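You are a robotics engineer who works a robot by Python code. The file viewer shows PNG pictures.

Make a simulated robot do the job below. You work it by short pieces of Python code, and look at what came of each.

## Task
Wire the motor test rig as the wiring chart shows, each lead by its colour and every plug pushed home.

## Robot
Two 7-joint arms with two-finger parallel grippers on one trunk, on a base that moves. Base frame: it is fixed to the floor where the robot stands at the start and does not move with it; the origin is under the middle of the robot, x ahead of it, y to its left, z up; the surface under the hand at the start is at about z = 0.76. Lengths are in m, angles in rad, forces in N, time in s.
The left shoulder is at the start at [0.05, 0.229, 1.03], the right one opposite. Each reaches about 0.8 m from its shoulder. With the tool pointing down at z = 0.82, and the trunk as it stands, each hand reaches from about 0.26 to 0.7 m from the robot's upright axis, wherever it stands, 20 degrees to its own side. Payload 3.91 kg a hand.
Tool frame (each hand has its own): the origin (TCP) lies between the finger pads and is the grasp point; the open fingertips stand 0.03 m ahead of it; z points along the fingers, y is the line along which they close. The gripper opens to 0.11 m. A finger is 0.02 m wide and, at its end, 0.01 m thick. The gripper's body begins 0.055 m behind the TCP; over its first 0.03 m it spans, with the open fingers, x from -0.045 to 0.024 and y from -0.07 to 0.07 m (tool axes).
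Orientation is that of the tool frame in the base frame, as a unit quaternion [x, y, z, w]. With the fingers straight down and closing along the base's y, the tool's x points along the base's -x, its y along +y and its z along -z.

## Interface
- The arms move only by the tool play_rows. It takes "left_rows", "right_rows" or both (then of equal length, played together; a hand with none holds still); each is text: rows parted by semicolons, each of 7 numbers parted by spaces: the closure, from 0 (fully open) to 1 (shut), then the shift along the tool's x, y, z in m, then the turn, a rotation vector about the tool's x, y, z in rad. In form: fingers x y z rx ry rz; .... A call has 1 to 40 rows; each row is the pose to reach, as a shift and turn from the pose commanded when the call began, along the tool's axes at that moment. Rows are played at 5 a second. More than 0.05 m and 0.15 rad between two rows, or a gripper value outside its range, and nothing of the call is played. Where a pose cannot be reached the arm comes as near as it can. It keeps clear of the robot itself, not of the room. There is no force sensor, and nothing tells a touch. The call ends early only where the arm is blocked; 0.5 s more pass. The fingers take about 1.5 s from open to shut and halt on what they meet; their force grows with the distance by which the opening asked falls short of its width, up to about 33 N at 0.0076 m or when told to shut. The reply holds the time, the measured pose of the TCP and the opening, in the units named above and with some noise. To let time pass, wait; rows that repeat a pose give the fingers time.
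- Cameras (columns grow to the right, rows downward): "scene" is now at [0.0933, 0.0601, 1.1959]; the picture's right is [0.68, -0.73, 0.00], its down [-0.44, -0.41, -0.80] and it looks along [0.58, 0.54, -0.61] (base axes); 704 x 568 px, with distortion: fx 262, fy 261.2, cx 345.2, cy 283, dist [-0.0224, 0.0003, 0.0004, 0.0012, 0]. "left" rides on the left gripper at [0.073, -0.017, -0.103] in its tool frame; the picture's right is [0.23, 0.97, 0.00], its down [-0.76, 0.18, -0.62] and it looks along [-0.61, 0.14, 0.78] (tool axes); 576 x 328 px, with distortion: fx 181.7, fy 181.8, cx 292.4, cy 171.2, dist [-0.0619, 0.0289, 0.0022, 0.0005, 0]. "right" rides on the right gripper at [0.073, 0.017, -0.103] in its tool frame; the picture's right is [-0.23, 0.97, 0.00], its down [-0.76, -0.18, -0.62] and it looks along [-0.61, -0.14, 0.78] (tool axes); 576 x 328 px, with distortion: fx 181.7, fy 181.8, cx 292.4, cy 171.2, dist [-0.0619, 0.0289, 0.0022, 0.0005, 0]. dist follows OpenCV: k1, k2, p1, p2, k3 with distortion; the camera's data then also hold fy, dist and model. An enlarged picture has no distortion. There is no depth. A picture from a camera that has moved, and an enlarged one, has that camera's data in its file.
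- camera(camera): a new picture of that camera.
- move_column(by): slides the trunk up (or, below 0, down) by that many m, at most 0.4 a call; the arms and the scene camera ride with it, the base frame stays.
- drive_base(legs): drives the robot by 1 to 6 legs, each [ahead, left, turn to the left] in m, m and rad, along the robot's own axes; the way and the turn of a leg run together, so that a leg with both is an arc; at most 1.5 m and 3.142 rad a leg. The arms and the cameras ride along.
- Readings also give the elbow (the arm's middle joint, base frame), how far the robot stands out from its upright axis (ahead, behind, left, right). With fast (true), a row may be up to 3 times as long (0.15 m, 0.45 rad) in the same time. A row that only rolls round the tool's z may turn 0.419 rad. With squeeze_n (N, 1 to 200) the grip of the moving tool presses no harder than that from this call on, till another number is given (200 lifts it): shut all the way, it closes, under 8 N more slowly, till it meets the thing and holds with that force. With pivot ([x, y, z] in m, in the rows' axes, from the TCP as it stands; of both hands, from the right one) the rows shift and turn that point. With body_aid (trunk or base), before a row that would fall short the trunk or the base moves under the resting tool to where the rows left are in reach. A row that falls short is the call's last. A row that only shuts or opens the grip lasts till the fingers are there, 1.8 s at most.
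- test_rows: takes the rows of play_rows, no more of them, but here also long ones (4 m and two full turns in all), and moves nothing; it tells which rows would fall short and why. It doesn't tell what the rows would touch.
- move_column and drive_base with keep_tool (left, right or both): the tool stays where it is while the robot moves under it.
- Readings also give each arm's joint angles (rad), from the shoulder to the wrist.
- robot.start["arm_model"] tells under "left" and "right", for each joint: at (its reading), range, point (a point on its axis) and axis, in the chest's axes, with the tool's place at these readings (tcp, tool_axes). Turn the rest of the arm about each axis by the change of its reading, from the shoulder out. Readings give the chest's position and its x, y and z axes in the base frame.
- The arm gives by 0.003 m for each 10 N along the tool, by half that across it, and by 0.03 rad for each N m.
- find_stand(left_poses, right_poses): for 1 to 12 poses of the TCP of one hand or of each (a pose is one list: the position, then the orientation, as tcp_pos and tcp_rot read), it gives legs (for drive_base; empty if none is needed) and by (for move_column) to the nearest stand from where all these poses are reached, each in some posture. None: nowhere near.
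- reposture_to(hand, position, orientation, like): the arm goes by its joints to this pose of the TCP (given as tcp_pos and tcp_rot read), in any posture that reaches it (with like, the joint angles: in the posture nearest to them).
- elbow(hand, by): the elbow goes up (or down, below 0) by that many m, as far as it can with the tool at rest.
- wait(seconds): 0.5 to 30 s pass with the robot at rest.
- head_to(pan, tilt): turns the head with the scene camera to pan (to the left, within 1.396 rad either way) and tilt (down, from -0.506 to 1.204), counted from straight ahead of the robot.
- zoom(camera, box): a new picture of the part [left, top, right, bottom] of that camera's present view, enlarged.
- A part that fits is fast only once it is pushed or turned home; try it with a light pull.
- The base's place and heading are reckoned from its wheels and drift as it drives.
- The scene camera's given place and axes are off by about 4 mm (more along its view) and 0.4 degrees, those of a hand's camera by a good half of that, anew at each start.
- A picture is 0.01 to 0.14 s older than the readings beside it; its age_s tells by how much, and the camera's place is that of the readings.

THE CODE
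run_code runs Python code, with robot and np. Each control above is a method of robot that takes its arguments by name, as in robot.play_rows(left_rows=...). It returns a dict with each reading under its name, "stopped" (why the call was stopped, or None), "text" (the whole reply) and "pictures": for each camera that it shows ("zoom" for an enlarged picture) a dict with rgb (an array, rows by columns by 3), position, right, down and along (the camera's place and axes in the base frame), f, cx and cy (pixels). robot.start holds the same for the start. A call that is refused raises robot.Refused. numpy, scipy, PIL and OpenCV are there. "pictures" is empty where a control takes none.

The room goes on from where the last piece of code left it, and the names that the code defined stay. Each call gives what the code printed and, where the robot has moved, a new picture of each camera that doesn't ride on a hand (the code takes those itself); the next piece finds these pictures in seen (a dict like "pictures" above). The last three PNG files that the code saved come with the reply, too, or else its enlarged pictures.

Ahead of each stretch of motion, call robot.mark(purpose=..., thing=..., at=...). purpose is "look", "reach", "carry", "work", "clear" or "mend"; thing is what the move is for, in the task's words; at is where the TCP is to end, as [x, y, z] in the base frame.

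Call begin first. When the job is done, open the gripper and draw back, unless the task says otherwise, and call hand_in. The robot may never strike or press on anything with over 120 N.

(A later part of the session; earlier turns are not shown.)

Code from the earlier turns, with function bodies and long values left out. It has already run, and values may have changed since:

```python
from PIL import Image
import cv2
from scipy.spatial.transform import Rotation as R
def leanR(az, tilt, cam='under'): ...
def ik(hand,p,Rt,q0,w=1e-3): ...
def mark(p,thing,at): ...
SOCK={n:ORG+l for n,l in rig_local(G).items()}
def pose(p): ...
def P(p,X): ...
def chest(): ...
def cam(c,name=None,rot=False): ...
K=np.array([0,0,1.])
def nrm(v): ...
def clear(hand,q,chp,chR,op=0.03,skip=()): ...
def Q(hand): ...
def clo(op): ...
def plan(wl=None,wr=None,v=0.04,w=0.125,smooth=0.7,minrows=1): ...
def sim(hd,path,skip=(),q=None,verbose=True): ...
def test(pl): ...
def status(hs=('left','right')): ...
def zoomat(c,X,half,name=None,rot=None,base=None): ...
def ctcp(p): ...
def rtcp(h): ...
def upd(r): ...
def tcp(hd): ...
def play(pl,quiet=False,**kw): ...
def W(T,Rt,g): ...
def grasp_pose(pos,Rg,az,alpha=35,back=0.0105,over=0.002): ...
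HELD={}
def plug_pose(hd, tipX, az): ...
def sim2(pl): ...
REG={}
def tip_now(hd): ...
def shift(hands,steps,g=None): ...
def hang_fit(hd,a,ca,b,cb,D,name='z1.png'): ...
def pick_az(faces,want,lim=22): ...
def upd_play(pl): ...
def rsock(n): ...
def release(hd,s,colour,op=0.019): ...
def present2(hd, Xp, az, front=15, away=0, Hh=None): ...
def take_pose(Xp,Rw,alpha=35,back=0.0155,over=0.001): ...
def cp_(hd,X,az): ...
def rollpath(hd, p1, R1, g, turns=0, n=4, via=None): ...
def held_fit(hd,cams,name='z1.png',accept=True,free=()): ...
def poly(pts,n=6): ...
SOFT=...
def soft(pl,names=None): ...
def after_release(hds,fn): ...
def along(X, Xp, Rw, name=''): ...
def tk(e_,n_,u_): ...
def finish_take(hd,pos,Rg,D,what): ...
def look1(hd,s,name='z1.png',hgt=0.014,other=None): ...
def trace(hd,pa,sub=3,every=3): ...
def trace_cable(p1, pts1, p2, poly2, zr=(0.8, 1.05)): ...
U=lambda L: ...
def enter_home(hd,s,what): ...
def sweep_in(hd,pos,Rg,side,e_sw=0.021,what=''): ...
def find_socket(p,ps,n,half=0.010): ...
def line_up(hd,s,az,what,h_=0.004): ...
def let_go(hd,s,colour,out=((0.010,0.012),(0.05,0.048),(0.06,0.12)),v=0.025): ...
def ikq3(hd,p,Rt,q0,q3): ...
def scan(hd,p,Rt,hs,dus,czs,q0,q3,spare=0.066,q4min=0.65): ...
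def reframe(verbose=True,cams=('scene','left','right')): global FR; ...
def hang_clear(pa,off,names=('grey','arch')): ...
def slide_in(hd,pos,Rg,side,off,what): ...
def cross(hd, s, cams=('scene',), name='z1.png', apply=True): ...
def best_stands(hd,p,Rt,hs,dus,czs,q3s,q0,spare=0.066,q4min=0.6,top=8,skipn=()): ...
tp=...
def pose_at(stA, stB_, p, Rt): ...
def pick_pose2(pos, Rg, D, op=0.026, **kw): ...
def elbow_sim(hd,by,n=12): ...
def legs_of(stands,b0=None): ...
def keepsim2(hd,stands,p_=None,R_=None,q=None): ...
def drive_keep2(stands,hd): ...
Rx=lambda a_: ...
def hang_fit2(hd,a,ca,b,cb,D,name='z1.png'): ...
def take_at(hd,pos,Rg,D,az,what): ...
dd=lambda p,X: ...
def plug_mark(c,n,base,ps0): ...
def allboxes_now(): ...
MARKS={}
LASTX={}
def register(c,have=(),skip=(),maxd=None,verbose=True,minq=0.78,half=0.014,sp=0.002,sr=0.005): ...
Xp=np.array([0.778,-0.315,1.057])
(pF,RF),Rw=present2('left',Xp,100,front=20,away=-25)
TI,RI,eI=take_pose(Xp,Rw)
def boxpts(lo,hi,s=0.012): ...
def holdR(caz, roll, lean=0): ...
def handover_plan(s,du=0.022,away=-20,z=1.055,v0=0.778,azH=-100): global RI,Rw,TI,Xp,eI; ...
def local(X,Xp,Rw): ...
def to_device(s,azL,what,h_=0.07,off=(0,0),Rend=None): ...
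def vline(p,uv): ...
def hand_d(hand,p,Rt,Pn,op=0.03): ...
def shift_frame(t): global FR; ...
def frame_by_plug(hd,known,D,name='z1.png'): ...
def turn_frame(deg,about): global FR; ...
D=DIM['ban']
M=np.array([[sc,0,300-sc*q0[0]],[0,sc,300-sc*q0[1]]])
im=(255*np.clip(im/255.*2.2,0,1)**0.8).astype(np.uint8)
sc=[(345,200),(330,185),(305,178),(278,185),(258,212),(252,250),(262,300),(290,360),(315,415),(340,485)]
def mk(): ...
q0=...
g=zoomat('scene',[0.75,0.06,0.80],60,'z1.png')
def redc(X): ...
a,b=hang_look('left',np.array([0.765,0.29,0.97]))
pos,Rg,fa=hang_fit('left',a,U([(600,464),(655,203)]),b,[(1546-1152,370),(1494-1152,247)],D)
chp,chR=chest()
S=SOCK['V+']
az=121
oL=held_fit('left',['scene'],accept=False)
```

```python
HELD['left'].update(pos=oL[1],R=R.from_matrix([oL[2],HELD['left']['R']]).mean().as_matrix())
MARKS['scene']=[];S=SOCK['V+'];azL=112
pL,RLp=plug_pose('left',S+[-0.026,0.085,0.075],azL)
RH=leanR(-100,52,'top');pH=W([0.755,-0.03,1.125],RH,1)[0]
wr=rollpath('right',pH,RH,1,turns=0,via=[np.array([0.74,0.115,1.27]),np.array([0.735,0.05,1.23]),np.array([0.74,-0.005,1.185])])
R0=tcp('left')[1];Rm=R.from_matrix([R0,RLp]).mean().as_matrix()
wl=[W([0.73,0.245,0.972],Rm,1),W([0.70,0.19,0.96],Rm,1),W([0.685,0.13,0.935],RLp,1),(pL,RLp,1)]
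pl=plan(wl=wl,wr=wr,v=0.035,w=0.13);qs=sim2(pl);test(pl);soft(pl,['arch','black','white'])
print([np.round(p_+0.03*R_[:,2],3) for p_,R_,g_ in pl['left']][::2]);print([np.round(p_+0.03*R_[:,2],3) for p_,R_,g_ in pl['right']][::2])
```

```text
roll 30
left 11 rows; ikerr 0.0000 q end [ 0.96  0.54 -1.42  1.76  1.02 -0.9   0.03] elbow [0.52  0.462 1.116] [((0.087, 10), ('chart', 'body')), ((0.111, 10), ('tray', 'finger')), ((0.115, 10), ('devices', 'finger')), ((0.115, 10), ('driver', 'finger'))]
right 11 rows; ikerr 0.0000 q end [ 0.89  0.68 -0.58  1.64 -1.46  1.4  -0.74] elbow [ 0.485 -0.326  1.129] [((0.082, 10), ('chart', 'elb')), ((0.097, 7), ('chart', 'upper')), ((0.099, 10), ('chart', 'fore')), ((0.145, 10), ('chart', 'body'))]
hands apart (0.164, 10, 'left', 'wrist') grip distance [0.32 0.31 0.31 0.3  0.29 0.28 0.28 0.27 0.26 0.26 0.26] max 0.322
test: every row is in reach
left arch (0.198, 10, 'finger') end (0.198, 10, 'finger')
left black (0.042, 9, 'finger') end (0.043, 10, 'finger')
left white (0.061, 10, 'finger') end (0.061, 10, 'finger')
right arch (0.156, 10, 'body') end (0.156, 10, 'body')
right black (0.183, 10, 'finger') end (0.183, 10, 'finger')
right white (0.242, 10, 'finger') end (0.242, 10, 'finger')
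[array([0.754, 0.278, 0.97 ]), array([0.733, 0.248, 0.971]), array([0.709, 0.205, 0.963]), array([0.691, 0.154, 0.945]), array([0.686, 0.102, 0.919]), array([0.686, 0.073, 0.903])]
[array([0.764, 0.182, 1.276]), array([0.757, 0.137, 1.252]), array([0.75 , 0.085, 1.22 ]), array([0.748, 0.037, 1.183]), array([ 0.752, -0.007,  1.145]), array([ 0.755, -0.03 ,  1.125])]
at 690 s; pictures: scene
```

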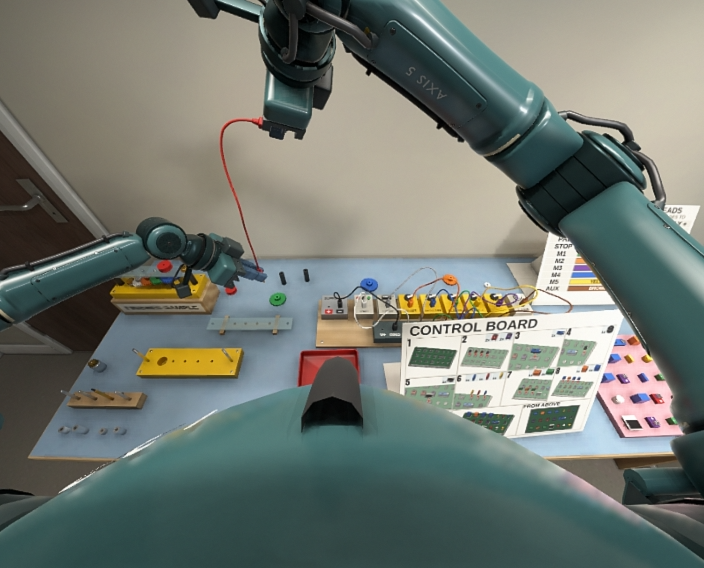

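```python
mark('carry','red lead to V+',pL);play(pl);status()
MARKS['left']=['GND','LIMIT','PAD'];MARKS['scene']=['LIMIT','WAIST','GND'];MARKS['right']=['S-','PAD'];
for k in list(LASTX): LASTX.pop(k)
oL=held_fit('left',['scene','right'],accept=False)
l=cam('left','z2.png',True);c=zoomat('scene',[0.73,0.03,0.96],80,'z3.png')
```

```text
left end err mm [ 0.   1.1 -0.1] cam [ 0.5  0.4 -0.3] deg [-0.   -0.15  0.14]
right end err mm [ 0.9 -0.3  2.1] cam [ 0.8 -0.4  0.6] deg [-0.03 -0.22 -0.01]
left tips [0.6858 0.0726 0.9026] open 0.0109 q [ 0.96  0.54 -1.42  1.76  1.   -0.9   0.04] elbow [0.519 0.46  1.117] [(0.088, 'chart', 'body'), (0.112, 'tray', 'finger')]
right tips [ 0.755 -0.03   1.125] open 0.0109 q [ 0.9   0.7  -0.59  1.64 -1.45  1.39 -0.75] elbow [ 0.484 -0.327  1.136] [(0.086, 'chart', 'elb'), (0.103, 'chart', 'fore')]
t 692.4 chest [0.2366 0.0953 1.2725]
left reg shift mm [-1.1 -0.4 -1. ] deg [-0.12 -0.11  0.09] V+(0.90,0.0px) S+(0.93,0.1px) GND(0.71,0.6px) LIMIT(0.86,0.4px) PAD(0.69,2.4px)
scene reg shift mm [ 0.8 -0.6 -0.6] deg [ 0.05  0.02 -0.  ] V+(0.94,0.4px) LIMIT(0.81,0.1px) WAIST(0.86,0.3px) GND(0.76,0.5px)
right no sockets
Traceback (most recent call last):
  File "code140", line 5, in held_fit
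    p=zoomat(c_,X,58 if c_=='scene' else 48);ps,obs=register(c_,have=[p])
                                                    ~~~~~~~~^^^^^^^^^^^^^
  File "code263", line 10, in register
    p,uv,s_,o=plug_mark(c,n,base,ps)
              ~~~~~~~~~^^^^^^^^^^^^^
  File "code261", line 7, in plug_mark
    o=fitplug([(p,ps0,bx)],X,R0,Dn,rads=(12,8,5,3,2,2),use=(0,2),zmin=X[2]-0.004,prior=lambda q,G_:np.r_[(q-X)@vd/0.0002,G_[:2,2]/0.01]);s=support(o[3],*o[:3],zmin=o[0][2]-0.0002)
                                                                                                                                           ~~~~~~~^^^^^^^^^^^^^^^^^^^^^^^^^^^^^^^^^
  File "code45", line 8, in support
    return float(np.concatenate(s).mean())
                 ~~~~~~~~~~~~~~^^^
ValueError: need at least one array to concatenate
at 692 s; pictures: scene, 3586_zoom.png, 3589_zoom.png, 3590_zoom.png
```

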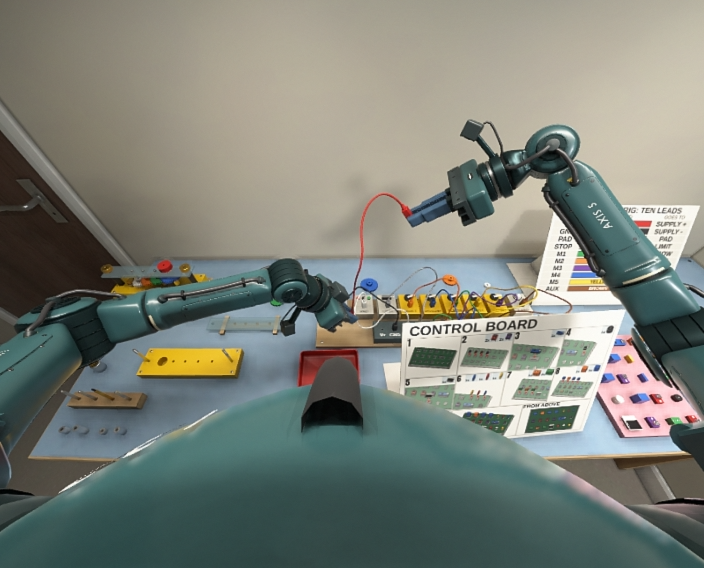

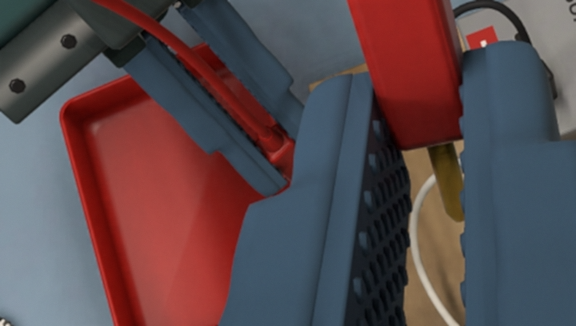

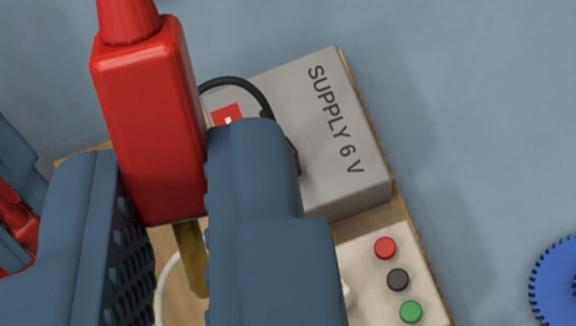

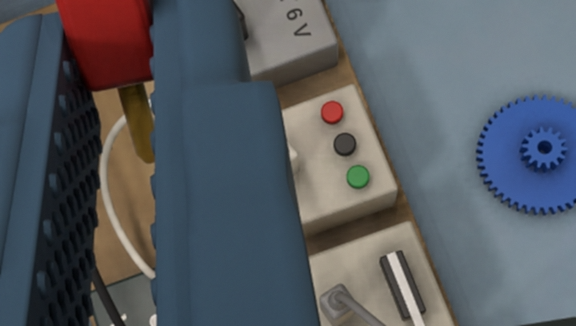

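```python
MARKS['right']=[];MARKS['left']=['GND','LIMIT']
oL=held_fit('left',['scene'],accept=False)
l=cam('left','z2.png',True);c=zoomat('scene',[0.73,0.03,0.90],70,'z3.png')
```

```text
left reg shift mm [-0.7 -0.3 -0.8] deg [-0.12 -0.    0.05] V+(0.90,0.1px) S+(0.93,0.0px) GND(0.72,0.6px) LIMIT(0.86,0.3px)
scene reg shift mm [ 0.9 -0.7 -0.7] deg [ 0.06  0.03 -0.01] V+(0.94,0.4px) LIMIT(0.81,0.1px) WAIST(0.84,0.3px) GND(0.77,0.4px)
left in tool [ 8.07  0.28 37.54] was [ 8.1   0.22 37.34] alpha 34.0 axis [ 0.009 -0.007 -1.   ] support [0.8, 0.86]
at 692 s; pictures: z1.png, z2.png, z3.png
```

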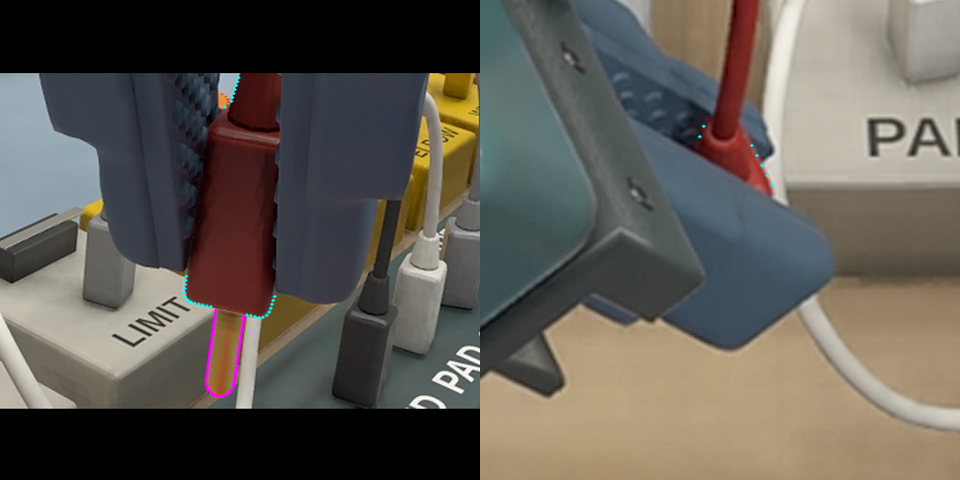

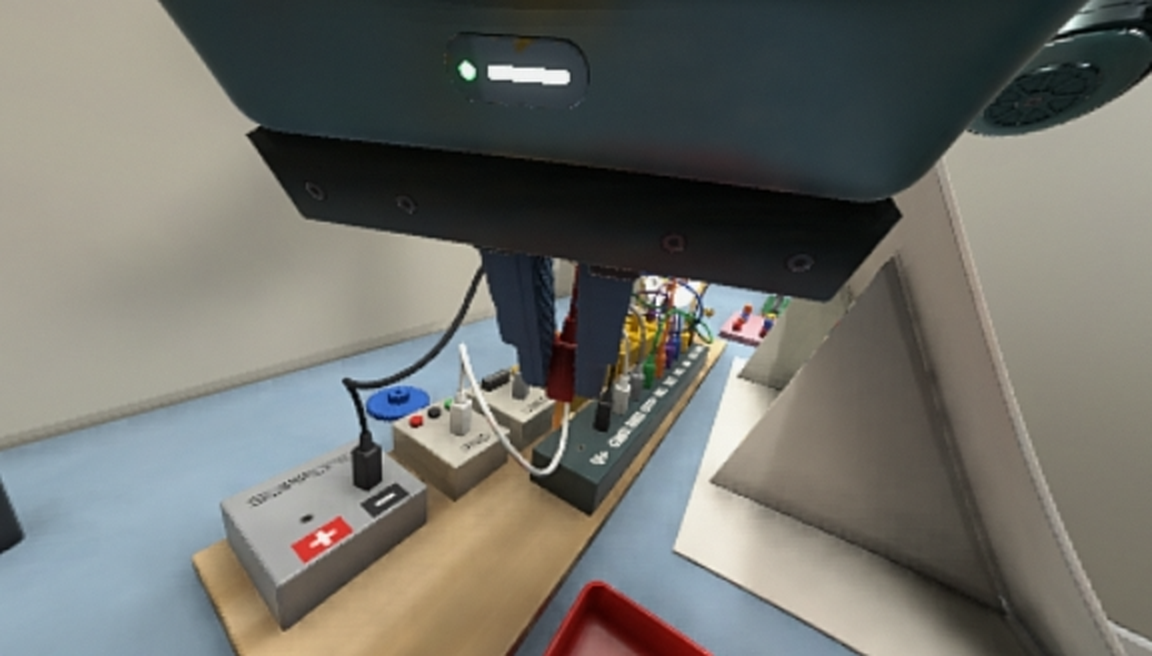

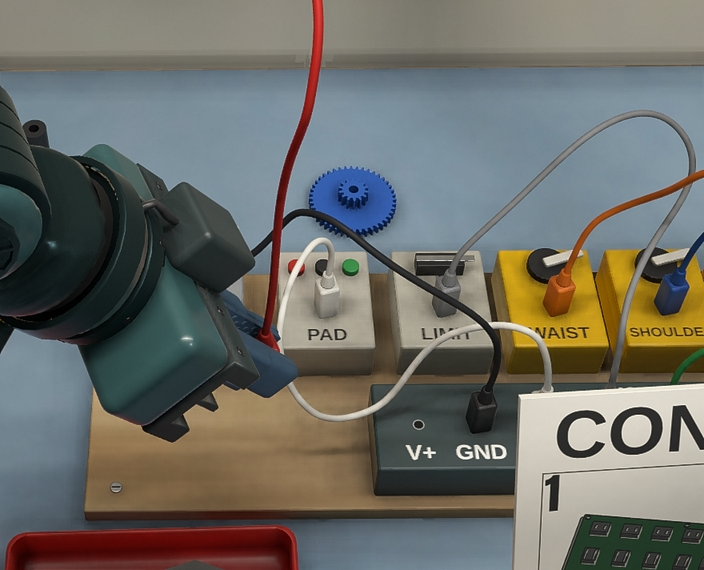

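```python
HELD['left'].update(pos=oL[1],R=oL[2]);OTHER='scene';azL=104;register('left',verbose=False)
wl=[cp_('left',S+[-0.026,0.042,0.042],110),cp_('left',S+[-0.024,0.010,0.016],106),cp_('left',S+[-0.014,0.003,0.010],azL),cp_('left',S+[0,0,0.009],azL)]
wr=[W([0.757,-0.045,1.108],RH,1),W([0.76,-0.055,1.095],RH,1),W([0.76,-0.058,1.091],RH,1),W([0.76,-0.06,1.09],RH,1)]
pl=plan(wl=wl,wr=wr,v=0.018,smooth=0.3);qs=sim2(pl);sim('left',pl['left']+[cp_('left',S-K*0.017,azL)]);test(pl);soft(pl,['black','white'])
```

```text
left 9 rows; ikerr 0.0000 q end [ 0.94  0.19 -1.47  1.26  1.16 -0.8  -0.3 ] elbow [0.54  0.361 1.093] [((0.032, 7), ('driver', 'finger')), ((0.048, 8), ('devices', 'finger')), ((0.057, 5), ('chart', 'body')), ((0.075, 5), ('tray', 'finger'))]
right 9 rows; ikerr 0.0000 q end [ 0.82  0.73 -0.57  1.58 -1.43  1.38 -0.88] elbow [ 0.467 -0.336  1.124] [((0.073, 7), ('chart', 'elb')), ((0.088, 7), ('chart', 'fore')), ((0.104, 0), ('chart', 'upper')), ((0.121, 8), ('chart', 'body'))]
hands apart (0.129, 8, 'left', 'wrist') grip distance [0.26 0.26 0.26 0.26 0.26 0.27 0.27 0.26 0.26] max 0.266
left 10 rows; ikerr 0.0000 q end [ 0.9   0.16 -1.48  1.18  1.18 -0.75 -0.36] elbow [0.534 0.352 1.083] [((0.006, 9), ('driver', 'finger')), ((0.035, 9), ('devices', 'finger')), ((0.057, 5), ('chart', 'body')), ((0.065, 9), ('tray', 'finger'))]
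test: every row is in reach
left black (-0.011, 7, 'body') end (-0.011, 8, 'body')
left white (-0.003, 8, 'finger') end (-0.003, 8, 'finger')
right black (0.166, 6, 'finger') end (0.166, 8, 'finger')
right white (0.209, 7, 'finger') end (0.209, 8, 'finger')
at 692 s; pictures: scene, 3613_zoom.png, 3614_zoom.png, 3615_zoom.png
```

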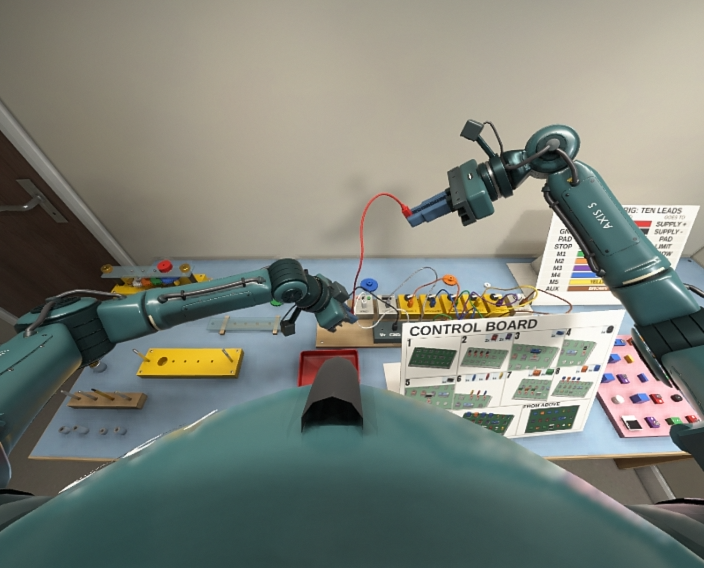

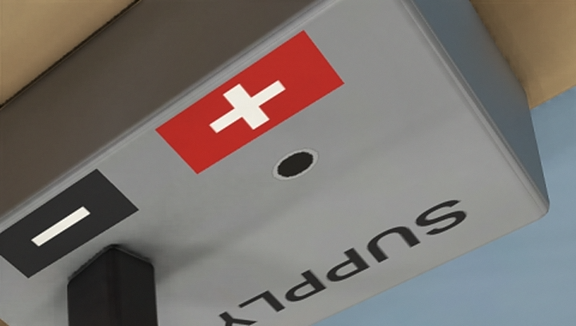

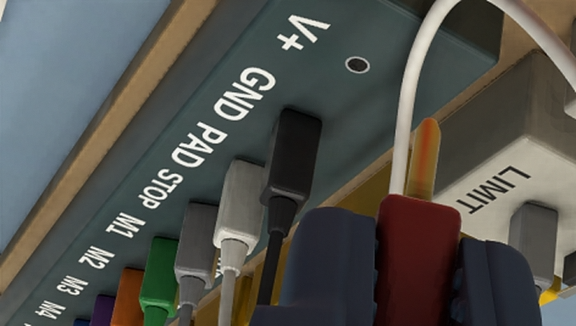

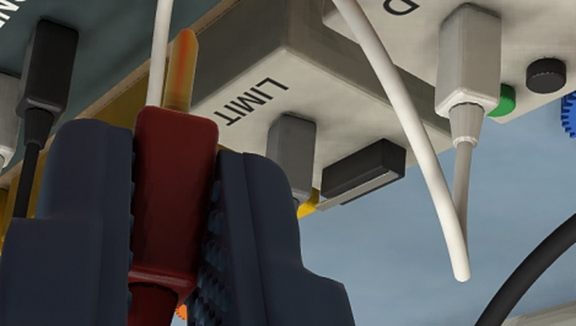

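```python
mark('carry','red lead to V+',wl[-1][0]);play(pl);status()
MARKS['left']=['LIMIT','WAIST'];LASTX.pop('left',None);register('left');MARKS['scene']=['LIMIT','WAIST']
e=look1('left','V+',hgt=0.02);l=cam('left','z2.png',True);c=zoomat('scene',[0.73,0.02,0.87],60,'z3.png')
```

```text
left end err mm [-0.   0.   1.2] cam [-0.5  0.3  0.9] deg [ 0.21  0.1  -0.22]
right end err mm [-0.2  0.7  0.3] cam [-1.9  0.7  1.1] deg [ 0.01 -0.2  -0.08]
left tips [ 0.711  -0.0123  0.8373] open 0.0109 q [ 0.94  0.2  -1.46  1.27  1.16 -0.8  -0.31] elbow [0.538 0.362 1.092] [(0.034, 'driver', 'finger'), (0.049, 'devices', 'finger')]
right tips [ 0.76 -0.06  1.09] open 0.0109 q [ 0.83  0.74 -0.58  1.58 -1.43  1.37 -0.88] elbow [ 0.468 -0.335  1.127] [(0.074, 'chart', 'elb'), (0.089, 'chart', 'fore')]
t 694.7 chest [0.2366 0.0952 1.2725]
Traceback (most recent call last):
  File "code376", line 2, in <module>
    MARKS['left']=['LIMIT','WAIST'];LASTX.pop('left',None);register('left');MARKS['scene']=['LIMIT','WAIST']
                                                           ~~~~~~~~^^^^^^^^
  File "code263", line 10, in register
    p,uv,s_,o=plug_mark(c,n,base,ps)
              ~~~~~~~~~^^^^^^^^^^^^^
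  File "code261", line 7, in plug_mark
    o=fitplug([(p,ps0,bx)],X,R0,Dn,rads=(12,8,5,3,2,2),use=(0,2),zmin=X[2]-0.004,prior=lambda q,G_:np.r_[(q-X)@vd/0.0002,G_[:2,2]/0.01]);s=support(o[3],*o[:3],zmin=o[0][2]-0.0002)
                                                                                                                                           ~~~~~~~^^^^^^^^^^^^^^^^^^^^^^^^^^^^^^^^^
  File "code45", line 8, in support
    return float(np.concatenate(s).mean())
                 ~~~~~~~~~~~~~~^^^
ValueError: need at least one array to concatenate
at 695 s; pictures: scene, 3623_zoom.png, 3624_zoom.png, 3625_zoom.png
```

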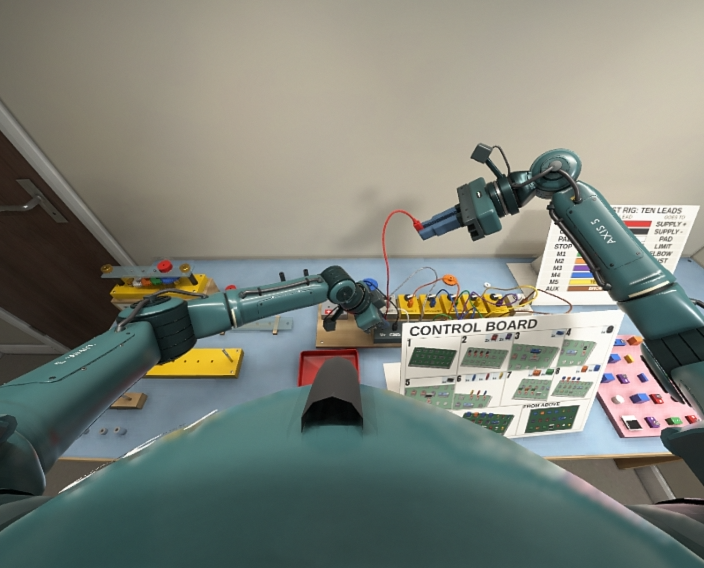

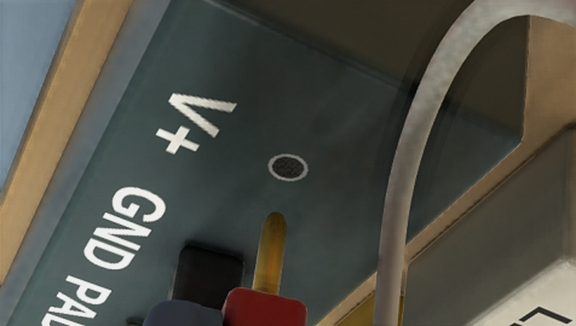

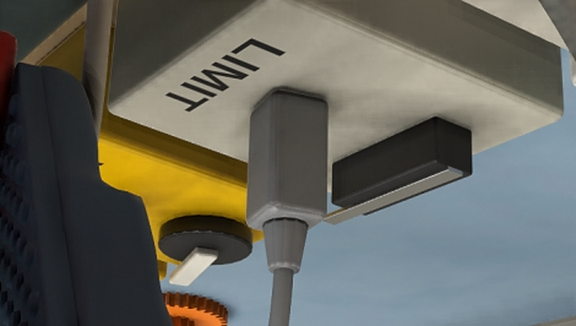

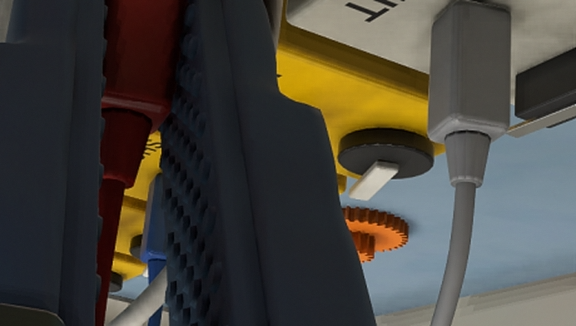

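```python
_plug_mark=plug_mark
def plug_mark(*a,**k):
    try: return _plug_mark(*a,**k)
    except ValueError: return None,None,0.0,None
for m in (['LIMIT'],['LIMIT','PAD'],['LIMIT','S-']):
    MARKS['left']=m;LASTX.pop('left',None);register('left');t_,ax=tip_now('left');print(m,((t_-S)*1000).round(2))
MARKS['scene']=['LIMIT','WAIST'];register('scene')
e=look1('left','V+',hgt=0.02);l=cam('left','z2.png',True);c=zoomat('scene',[0.73,0.02,0.87],60,'z3.png')
```

```text
left reg shift mm [ 0.1  0.5 -0.6] deg [-0.02 -0.24 -0.24] V+(0.87,0.1px) LIMIT(0.67,0.6px)
['LIMIT'] [-1.17  0.86  9.99]
left reg shift mm [-0.   0.1 -0.8] deg [ 0.05 -0.33 -0.22] V+(0.87,0.1px) LIMIT(0.67,0.4px) PAD(0.52,0.4px)
['LIMIT', 'PAD'] [-1.06  0.54  9.74]
left reg shift mm [ 0.1  0.5 -0.6] deg [-0.02 -0.24 -0.24] V+(0.87,0.1px) LIMIT(0.67,0.6px)
['LIMIT', 'S-'] [-1.17  0.85  9.98]
scene reg shift mm [ 1.   0.2 -1.3] deg [ 0.02 -0.01 -0.03] S+(0.94,0.3px) LIMIT(0.53,3.1px) WAIST(0.84,0.7px)
left no sockets
left V+ tip-socket mm [-1.08  0.32  9.68] axis [-0.001  0.002 -1.   ] by ['LIMIT', 'S-']
at 695 s; pictures: z1.png, z2.png, z3.png
```

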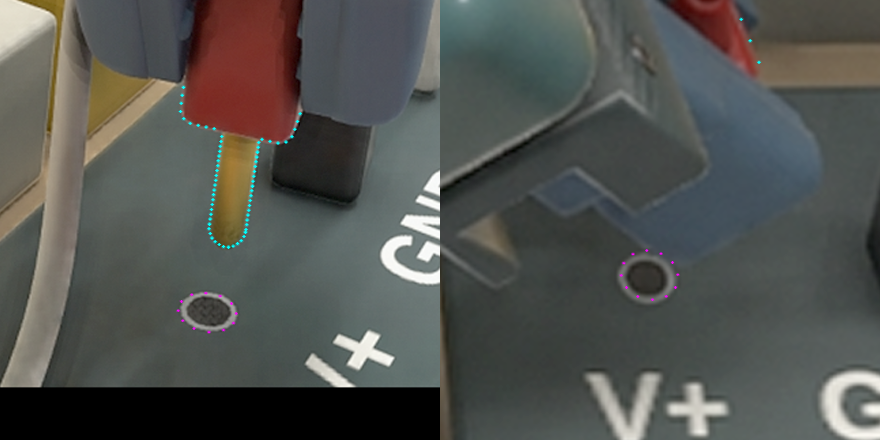

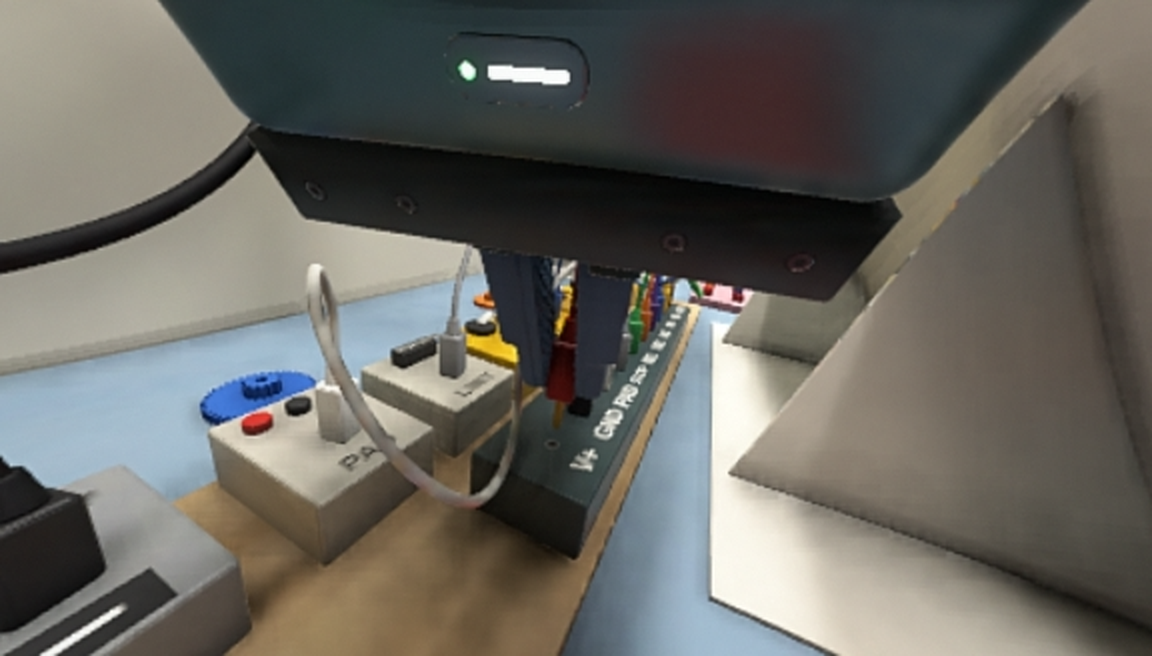

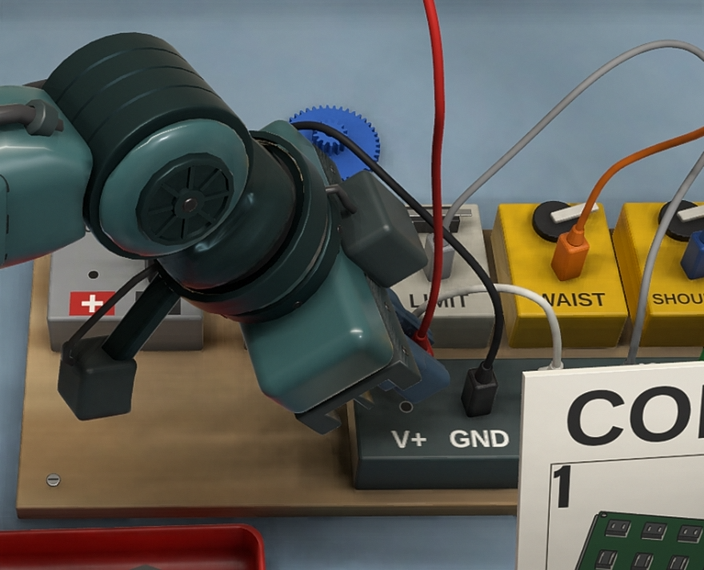

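```python
MARKS['scene']=['WAIST','GND'];MARKS['left']=['LIMIT','PAD'];LASTX.pop('left',None);LASTX.pop('scene',None)
for i in range(2):
    register('left');t_,ax=tip_now('left');print(((t_-S)*1000).round(2))
    d_=cross('left','V+',apply=False,name=None)
tp,tR=ctcp(REG['left']);Hh=HELD['left'];pos=tp+tR@Hh['pos'];Rg=tR@Hh['R']
g=zoomat('scene',pos-Rg[:,2]*0.015,58);register('scene',have=[g]);q0=P(g,pos-Rg[:,2]*0.018);sc=12;M=np.array([[sc,0,350-sc*q0[0]],[0,sc,350-sc*q0[1]]])
im=cv2.warpAffine(g['rgb'],M,(700,700),flags=cv2.INTER_CUBIC);im=(255*np.clip(im/255.*1.5,0,1)**0.8).astype(np.uint8)
def ring(z_,r_): return [pos-Rg[:,2]*z_+r_*(np.cos(t)*Rg[:,0]+np.sin(t)*Rg[:,1]) for t in np.linspace(0,2*np.pi,24)]
for X in ring(D['Lb']+D['Lr'],D['r2'])+ring(D['Lb'],D['r1']):
    q=M@np.r_[P(g,X),1];cv2.circle(im,(int(q[0]),int(q[1])),1,(0,255,255),-1)
cs=[pos-Rg[:,2]*z_+Rg[:,0]*sx*D['wx']+Rg[:,1]*sy*D['wy'] for z_ in(0,D['Lb']) for sx,sy in((1,1),(1,-1),(-1,-1),(-1,1))]
for i,j in((4,5),(5,6),(6,7),(7,4),(0,4),(1,5),(2,6),(3,7)):
    for X in np.linspace(cs[i],cs[j],12):
        q=M@np.r_[P(g,X),1];cv2.circle(im,(int(q[0]),int(q[1])),1,(255,255,0),-1)
Image.fromarray(im).save('z1.png');print('px per mm',sc*g['f']/np.linalg.norm(pos-pose(g)[0])/1000)
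```

```text
left reg shift mm [ 0.5 -0.8  0.2] deg [ 0.45 -0.02 -0.18] V+(0.87,0.0px) LIMIT(0.82,1.2px) PAD(0.52,1.2px)
[-0.96  0.35  9.62]
scene reg shift mm [ 0.2 -0.5 -0.4] deg [ 0.06 -0.01 -0.01] S+(0.94,0.1px) WAIST(0.85,0.3px) GND(0.73,0.2px)
shift mm [-0.08  0.23  0.16] support [0.87]
Traceback (most recent call last):
  File "code378", line 4, in <module>
    d_=cross('left','V+',apply=False,name=None)
  File "code212", line 9, in cross
    d_=o[0]-pos;print('shift mm',(d_*1000).round(2),'support',[round(support([v],*o[:3]),2) for v in vw]);overlay(vw,*o[:3],name,size=500)
                                                                                                          ~~~~~~~^^^^^^^^^^^^^^^^^^^^^^^^^
  File "code44", line 96, in overlay
    Image.fromarray(np.concatenate(ims,1)).save(name)
    ~~~~~~~~~~~~~~~~~~~~~~~~~~~~~~~~~~~~~~~~~~~^^^^^^
ValueError: unknown file extension:
at 695 s; pictures: 3666_zoom.png, 3669_zoom.png, 3670_zoom.png
```

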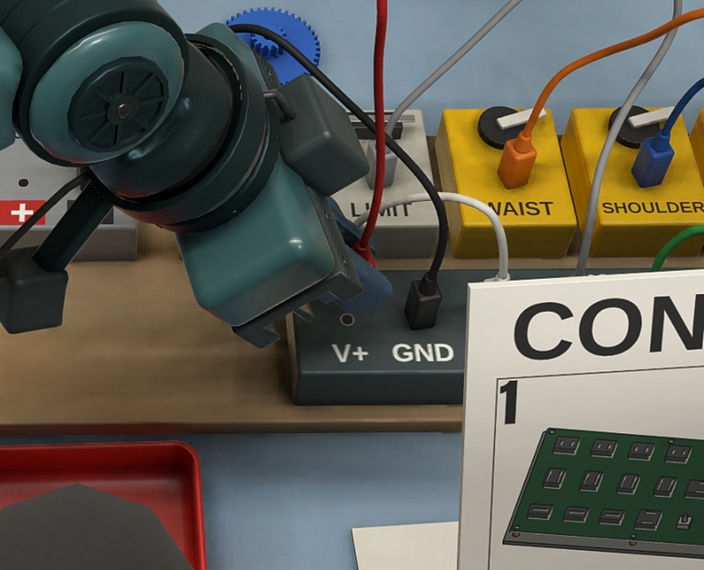

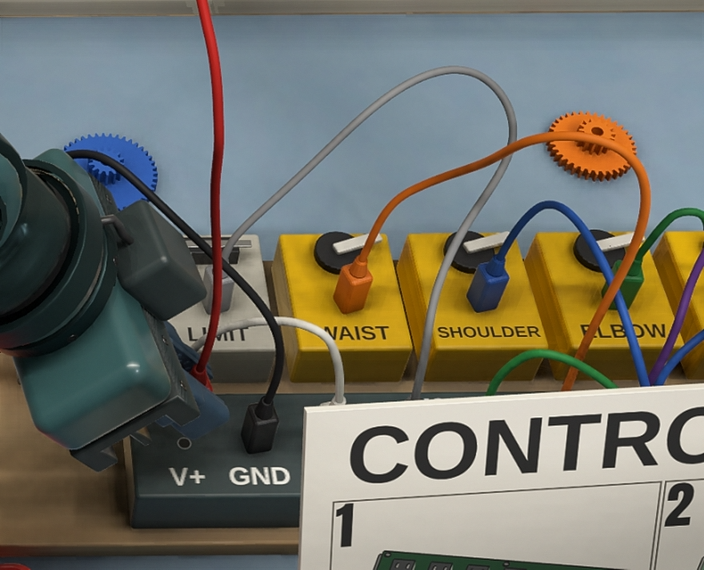

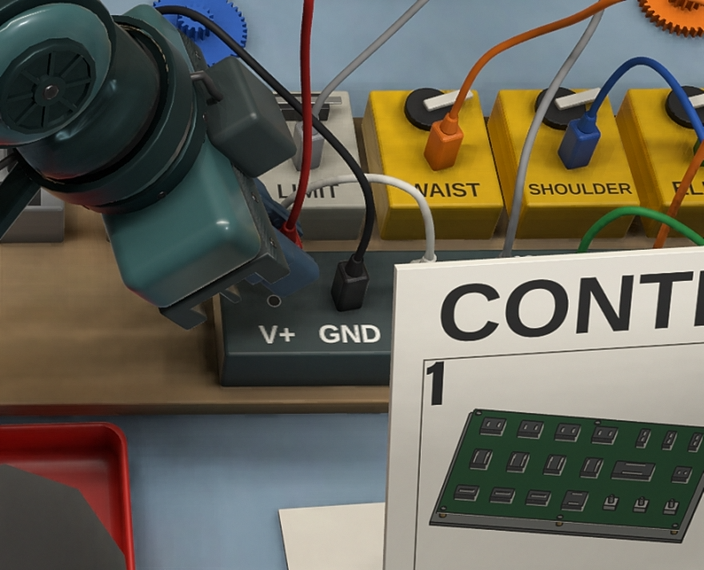

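```python
MARKS['left']=['LIMIT'];LASTX.pop('left',None)
e=line_up('left','V+',azL,'red lead')
if np.linalg.norm(e[:2])<0.0012 and 0.002<e[2]<0.006: print(enter_home('left','V+','red lead'))
status(['left'])
```

```text
left no sockets
left V+ tip-socket mm [ 0.11 -0.07  3.8 ] axis [-0.003  0.003 -1.   ] by ['LIMIT']
with the socket itself [-0.12  0.24  3.84]
left no sockets
left V+ tip-socket mm [-0.49  0.45 -4.65] axis [ 0.001  0.004 -1.   ] by ['LIMIT']
left give mm [-0.7  0.6  7.6]
left no sockets
left V+ tip-socket mm [ -0.62   0.68 -16.71] axis [ 0.001 -0.008 -1.   ] by ['LIMIT']
left give mm [-0.6  0.4 -0.9]
left no sockets
scene no sockets
left V+ tip-socket mm [  0.13  -0.15 -16.24] axis [ 0.001  0.001 -1.   ] by ['LIMIT']
pressed depth 16.71, after the pull 16.24, pin 16.7
-0.00045684374403626854
left tips [ 0.7122 -0.0133  0.8123] open 0.0109 q [ 0.91  0.17 -1.49  1.18  1.18 -0.74 -0.35] elbow [0.534 0.354 1.085] [(0.005, 'driver', 'finger'), (0.034, 'devices', 'finger')]
t 699.3 chest [0.2376 0.095  1.2726]
at 699 s; pictures: scene, z1.png, z2.png, z3.png
```

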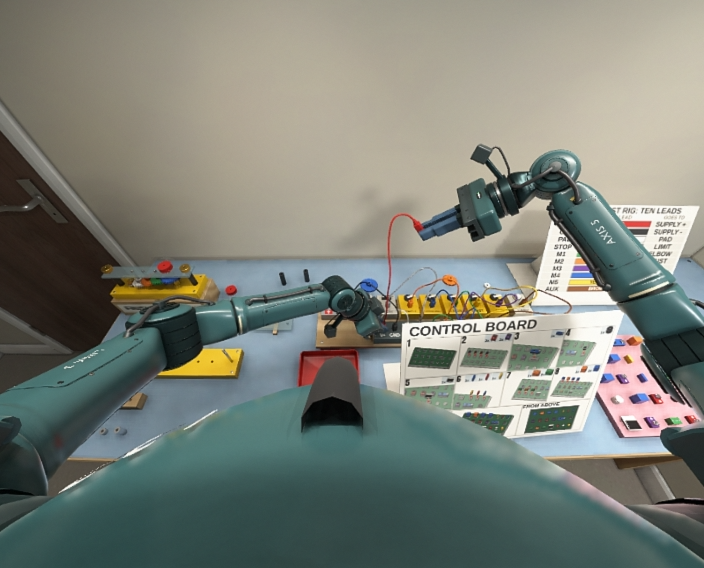

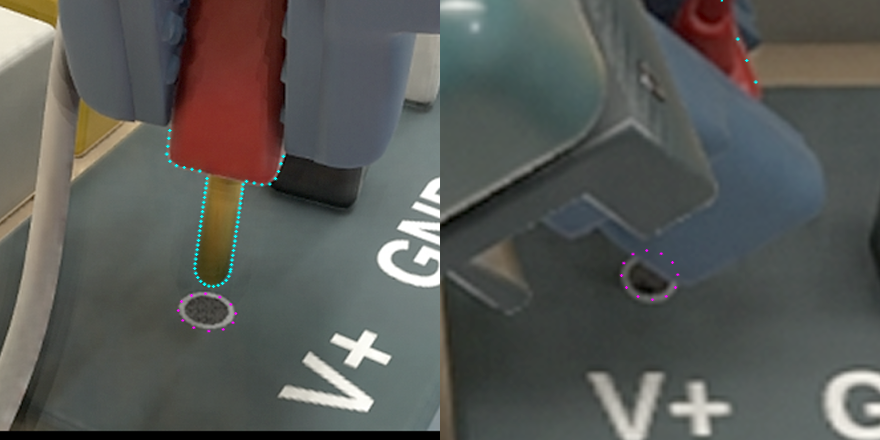

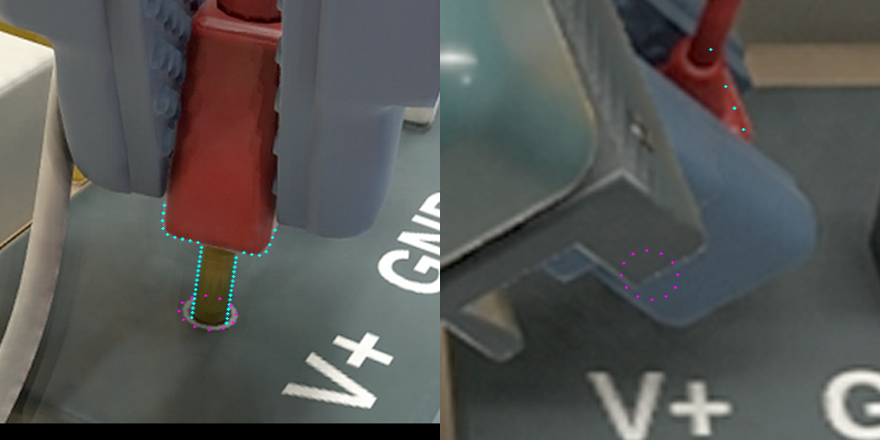

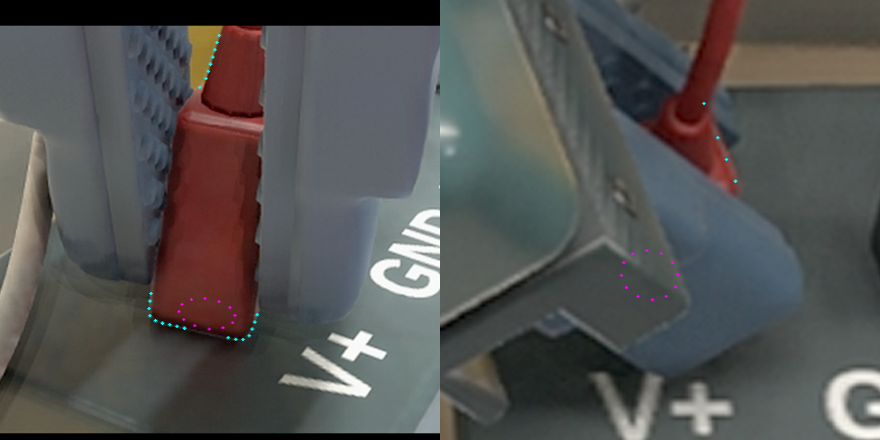

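```python
z0=rtcp('left')[0][2];upd_play(shift(['left'],[K*0.0013]));print((rtcp('left')[0][2]-z0)*1000);e2=look1('left','V+','z1.png')
pl=handover_plan('V+',away=-25,z=1.06)
```

```text
left give mm [-0.6  0.3 -2. ]
0.19999999999997797
left no sockets
scene no sockets
left V+ tip-socket mm [ -0.75   0.61 -15.62] axis [-0.001  0.004 -1.   ] by ['LIMIT']
left 15 rows; ikerr 0.0000 q end [ 1.04  0.47 -1.    1.27  1.92 -1.08 -1.5 ] elbow [0.541 0.447 1.137] [((0.015, 0), ('driver', 'finger')), ((0.035, 0), ('devices', 'finger')), ((0.071, 0), ('knobs', 'finger')), ((0.071, 0), ('tray', 'finger'))]
right 15 rows; ikerr 0.0000 q end [ 0.61  0.59 -0.53  1.62 -1.49  1.02 -1.28] elbow [ 0.449 -0.301  1.067] [((0.025, 14), ('chart', 'elb')), ((0.03, 14), ('chart', 'fore')), ((0.096, 14), ('chart', 'upper')), ((0.098, 13), ('chart', 'body'))]
hands apart (0.072, 14, 'left', 'finger') grip distance [0.28 0.26 0.24 0.23 0.21 0.2  0.18 0.17 0.16 0.15 0.14 0.12 0.11 0.1  0.1 ] max 0.278
test: every row is in reach
left arch (0.109, 0, 'finger') end (0.235, 14, 'finger')
right arch (0.072, 10, 'body') end (0.073, 14, 'body')
at 700 s; pictures: scene, z1.png
```

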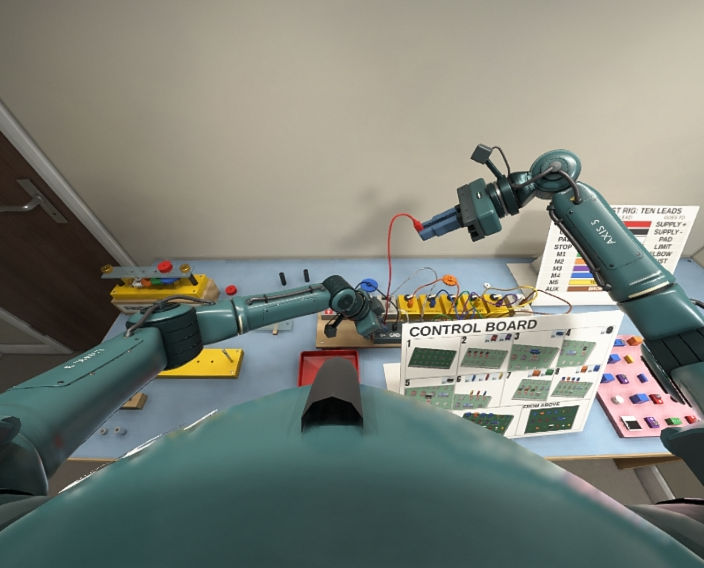

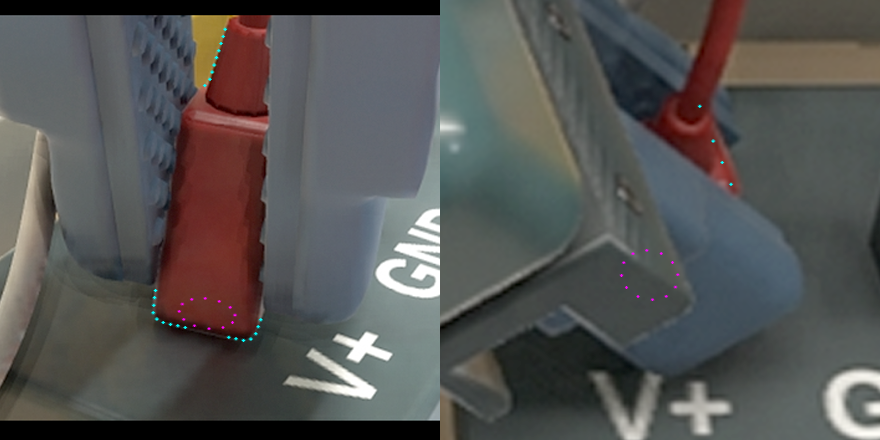

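```python
print(elbow_sim('right',0.07).round(2))
mark('carry','red lead, plug in the right hand',tcp('right')[0]);upd(robot.elbow(hand='right',by=0.07));status(['right'])
def handover_red(du=0.022,away=-25,z=1.06,v0=0.775,azH=-100):
    global Xp,Rw,TI,RI,eI
    u0=SOCK['V+'][1];Xp=np.array([v0,u0+du,z])
    (pF,RF),Rw=present2('right',Xp,azH,front=20,away=away);TI,RI,eI=take_pose(Xp,Rw)
    (pM,RM),_=present2('right',np.array([v0-0.005,u0-0.02,z+0.01]),azH,front=18,away=(away-40)/2)
    def mk():
        p0,R0=tcp('left');pr0,Rr0=tcp('right')
        return plan(wr=[(pr0+[0.0,0.002,0.0],Rr0,1),(pr0*0.8+pM*0.2,R.from_matrix([Rr0,RM]).mean(weights=[0.8,0.2]).as_matrix(),1),((pr0+pM)/2,R.from_matrix([Rr0,RM]).mean().as_matrix(),1),(pM,RM,1),(pF,RF,1)],
            wl=[(p0-0.025*R0[:,2]+K*0.012,R0,clo(0.019)),W([0.687,0.045,0.885],leanR(104,35),clo(0.02)),W([0.68,0.10,0.955],leanR(100,36),clo(0.024)),W([0.745,0.125,1.03],leanR(88,44),clo(0.026)),W(TI+0.085*eI+K*0.015,RI,clo(0.026))],v=0.033,w=0.1)
    pl=after_release(['left'],mk);sim2(pl);test(pl);soft(pl,['arch','black','white']);return pl
pl=handover_red()
print([round(min(hand_d('left',p_,R_,SOFT['black'],0.02).values()),3) for p_,R_,g_ in pl['left']])
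```

```text
[ 1.12  0.93 -1.08  1.58 -1.12  1.1  -0.97]
right tips [ 0.76 -0.06  1.09] open 0.0109 q [ 1.1   0.92 -1.04  1.58 -1.15  1.12 -0.96] elbow [ 0.468 -0.37   1.191] [(0.119, 'chart', 'elb'), (0.123, 'chart', 'body')]
t 701.4 chest [0.2382 0.0951 1.2726]
left 16 rows; ikerr 0.0000 q end [ 1.04  0.48 -1.01  1.28  1.93 -1.07 -1.49] elbow [0.54  0.45  1.138] [((0.015, 0), ('driver', 'finger')), ((0.035, 0), ('devices', 'finger')), ((0.071, 0), ('knobs', 'finger')), ((0.071, 0), ('tray', 'finger'))]
right 16 rows; ikerr 0.0000 q end [ 0.85  0.8  -0.97  1.64 -1.17  0.74 -1.36] elbow [ 0.462 -0.348  1.132] [((0.059, 15), ('chart', 'elb')), ((0.064, 15), ('chart', 'fore')), ((0.095, 14), ('chart', 'body')), ((0.11, 15), ('chart', 'wrist'))]
hands apart (0.072, 15, 'left', 'finger') grip distance [0.28 0.25 0.23 0.21 0.18 0.16 0.13 0.1 ] max 0.279
test: every row is in reach
left arch (0.11, 0, 'finger') end (0.235, 15, 'finger')
left black (-0.017, 0, 'body') end (0.114, 15, 'finger')
left white (-0.008, 0, 'finger') end (0.174, 15, 'finger')
right arch (0.074, 15, 'body') end (0.074, 15, 'body')
right black (0.106, 15, 'finger') end (0.106, 15, 'finger')
right white (0.161, 15, 'body') end (0.161, 15, 'body')
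[np.float64(-0.017), np.float64(-0.009), np.float64(0.005), np.float64(0.027), np.float64(0.035), np.float64(0.041), np.float64(0.053), np.float64(0.066), np.float64(0.085), np.float64(0.102), np.float64(0.109), np.float64(0.109), np.float64(0.109), np.float64(0.112), np.float64(0.115), np.float64(0.116)]
at 701 s; pictures: scene
```

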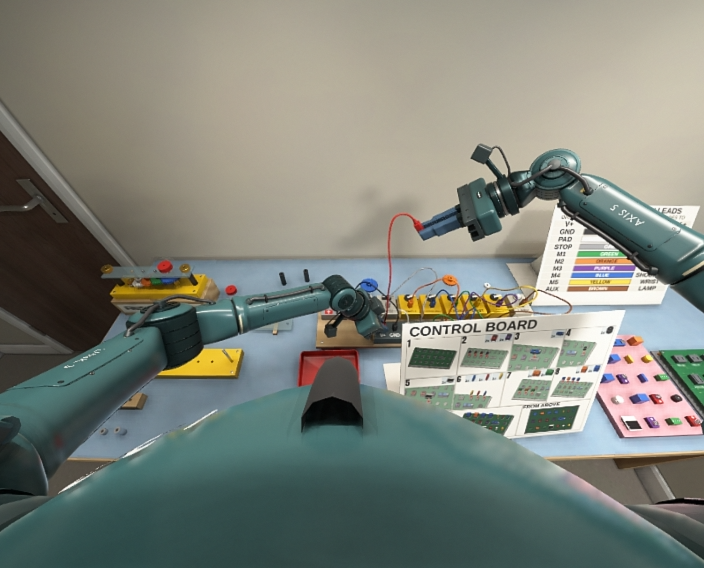

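```python
mark('clear','red lead plug in V+',[0.68,0.10,0.98]);release('left','V+','red');HELD.pop('left')
mark('reach','red lead, plug in the right hand',pl['left'][-1][0]);play(pl);status()
c=zoomat('scene',Xp-K*0.03,80,'z1.png');zl_=zoomat('left',Xp+np.array([-0.01,0.01,-0.01]),110,'z2.png');zr_=zoomat('right',Xp+np.array([-0.01,0.02,0.0]),110,'z3.png')
```

```text
left end err mm [-0.3  1.6 -1.2] cam [-0.4  1.5 -0.9] deg [-0.27  0.03 -0.25]
right end err mm [0.5 0.6 0.7] cam [-1.  -0.9  1. ] deg [-0.27  0.17 -0.27]
left tips [0.796  0.0927 1.0567] open 0.0258 q [ 1.04  0.48 -1.01  1.27  1.94 -1.07 -1.51] elbow [0.539 0.449 1.138] [(0.173, 'wall', 'body'), (0.191, 'wall', 'wrist')]
right tips [0.7754 0.0132 1.0591] open 0.0109 q [ 0.86  0.8  -0.96  1.63 -1.19  0.74 -1.35] elbow [ 0.46  -0.348  1.133] [(0.058, 'chart', 'elb'), (0.064, 'chart', 'fore')]
t 706.5 chest [0.2374 0.0953 1.2721]
at 706 s; pictures: scene, z1.png, z2.png, z3.png
```

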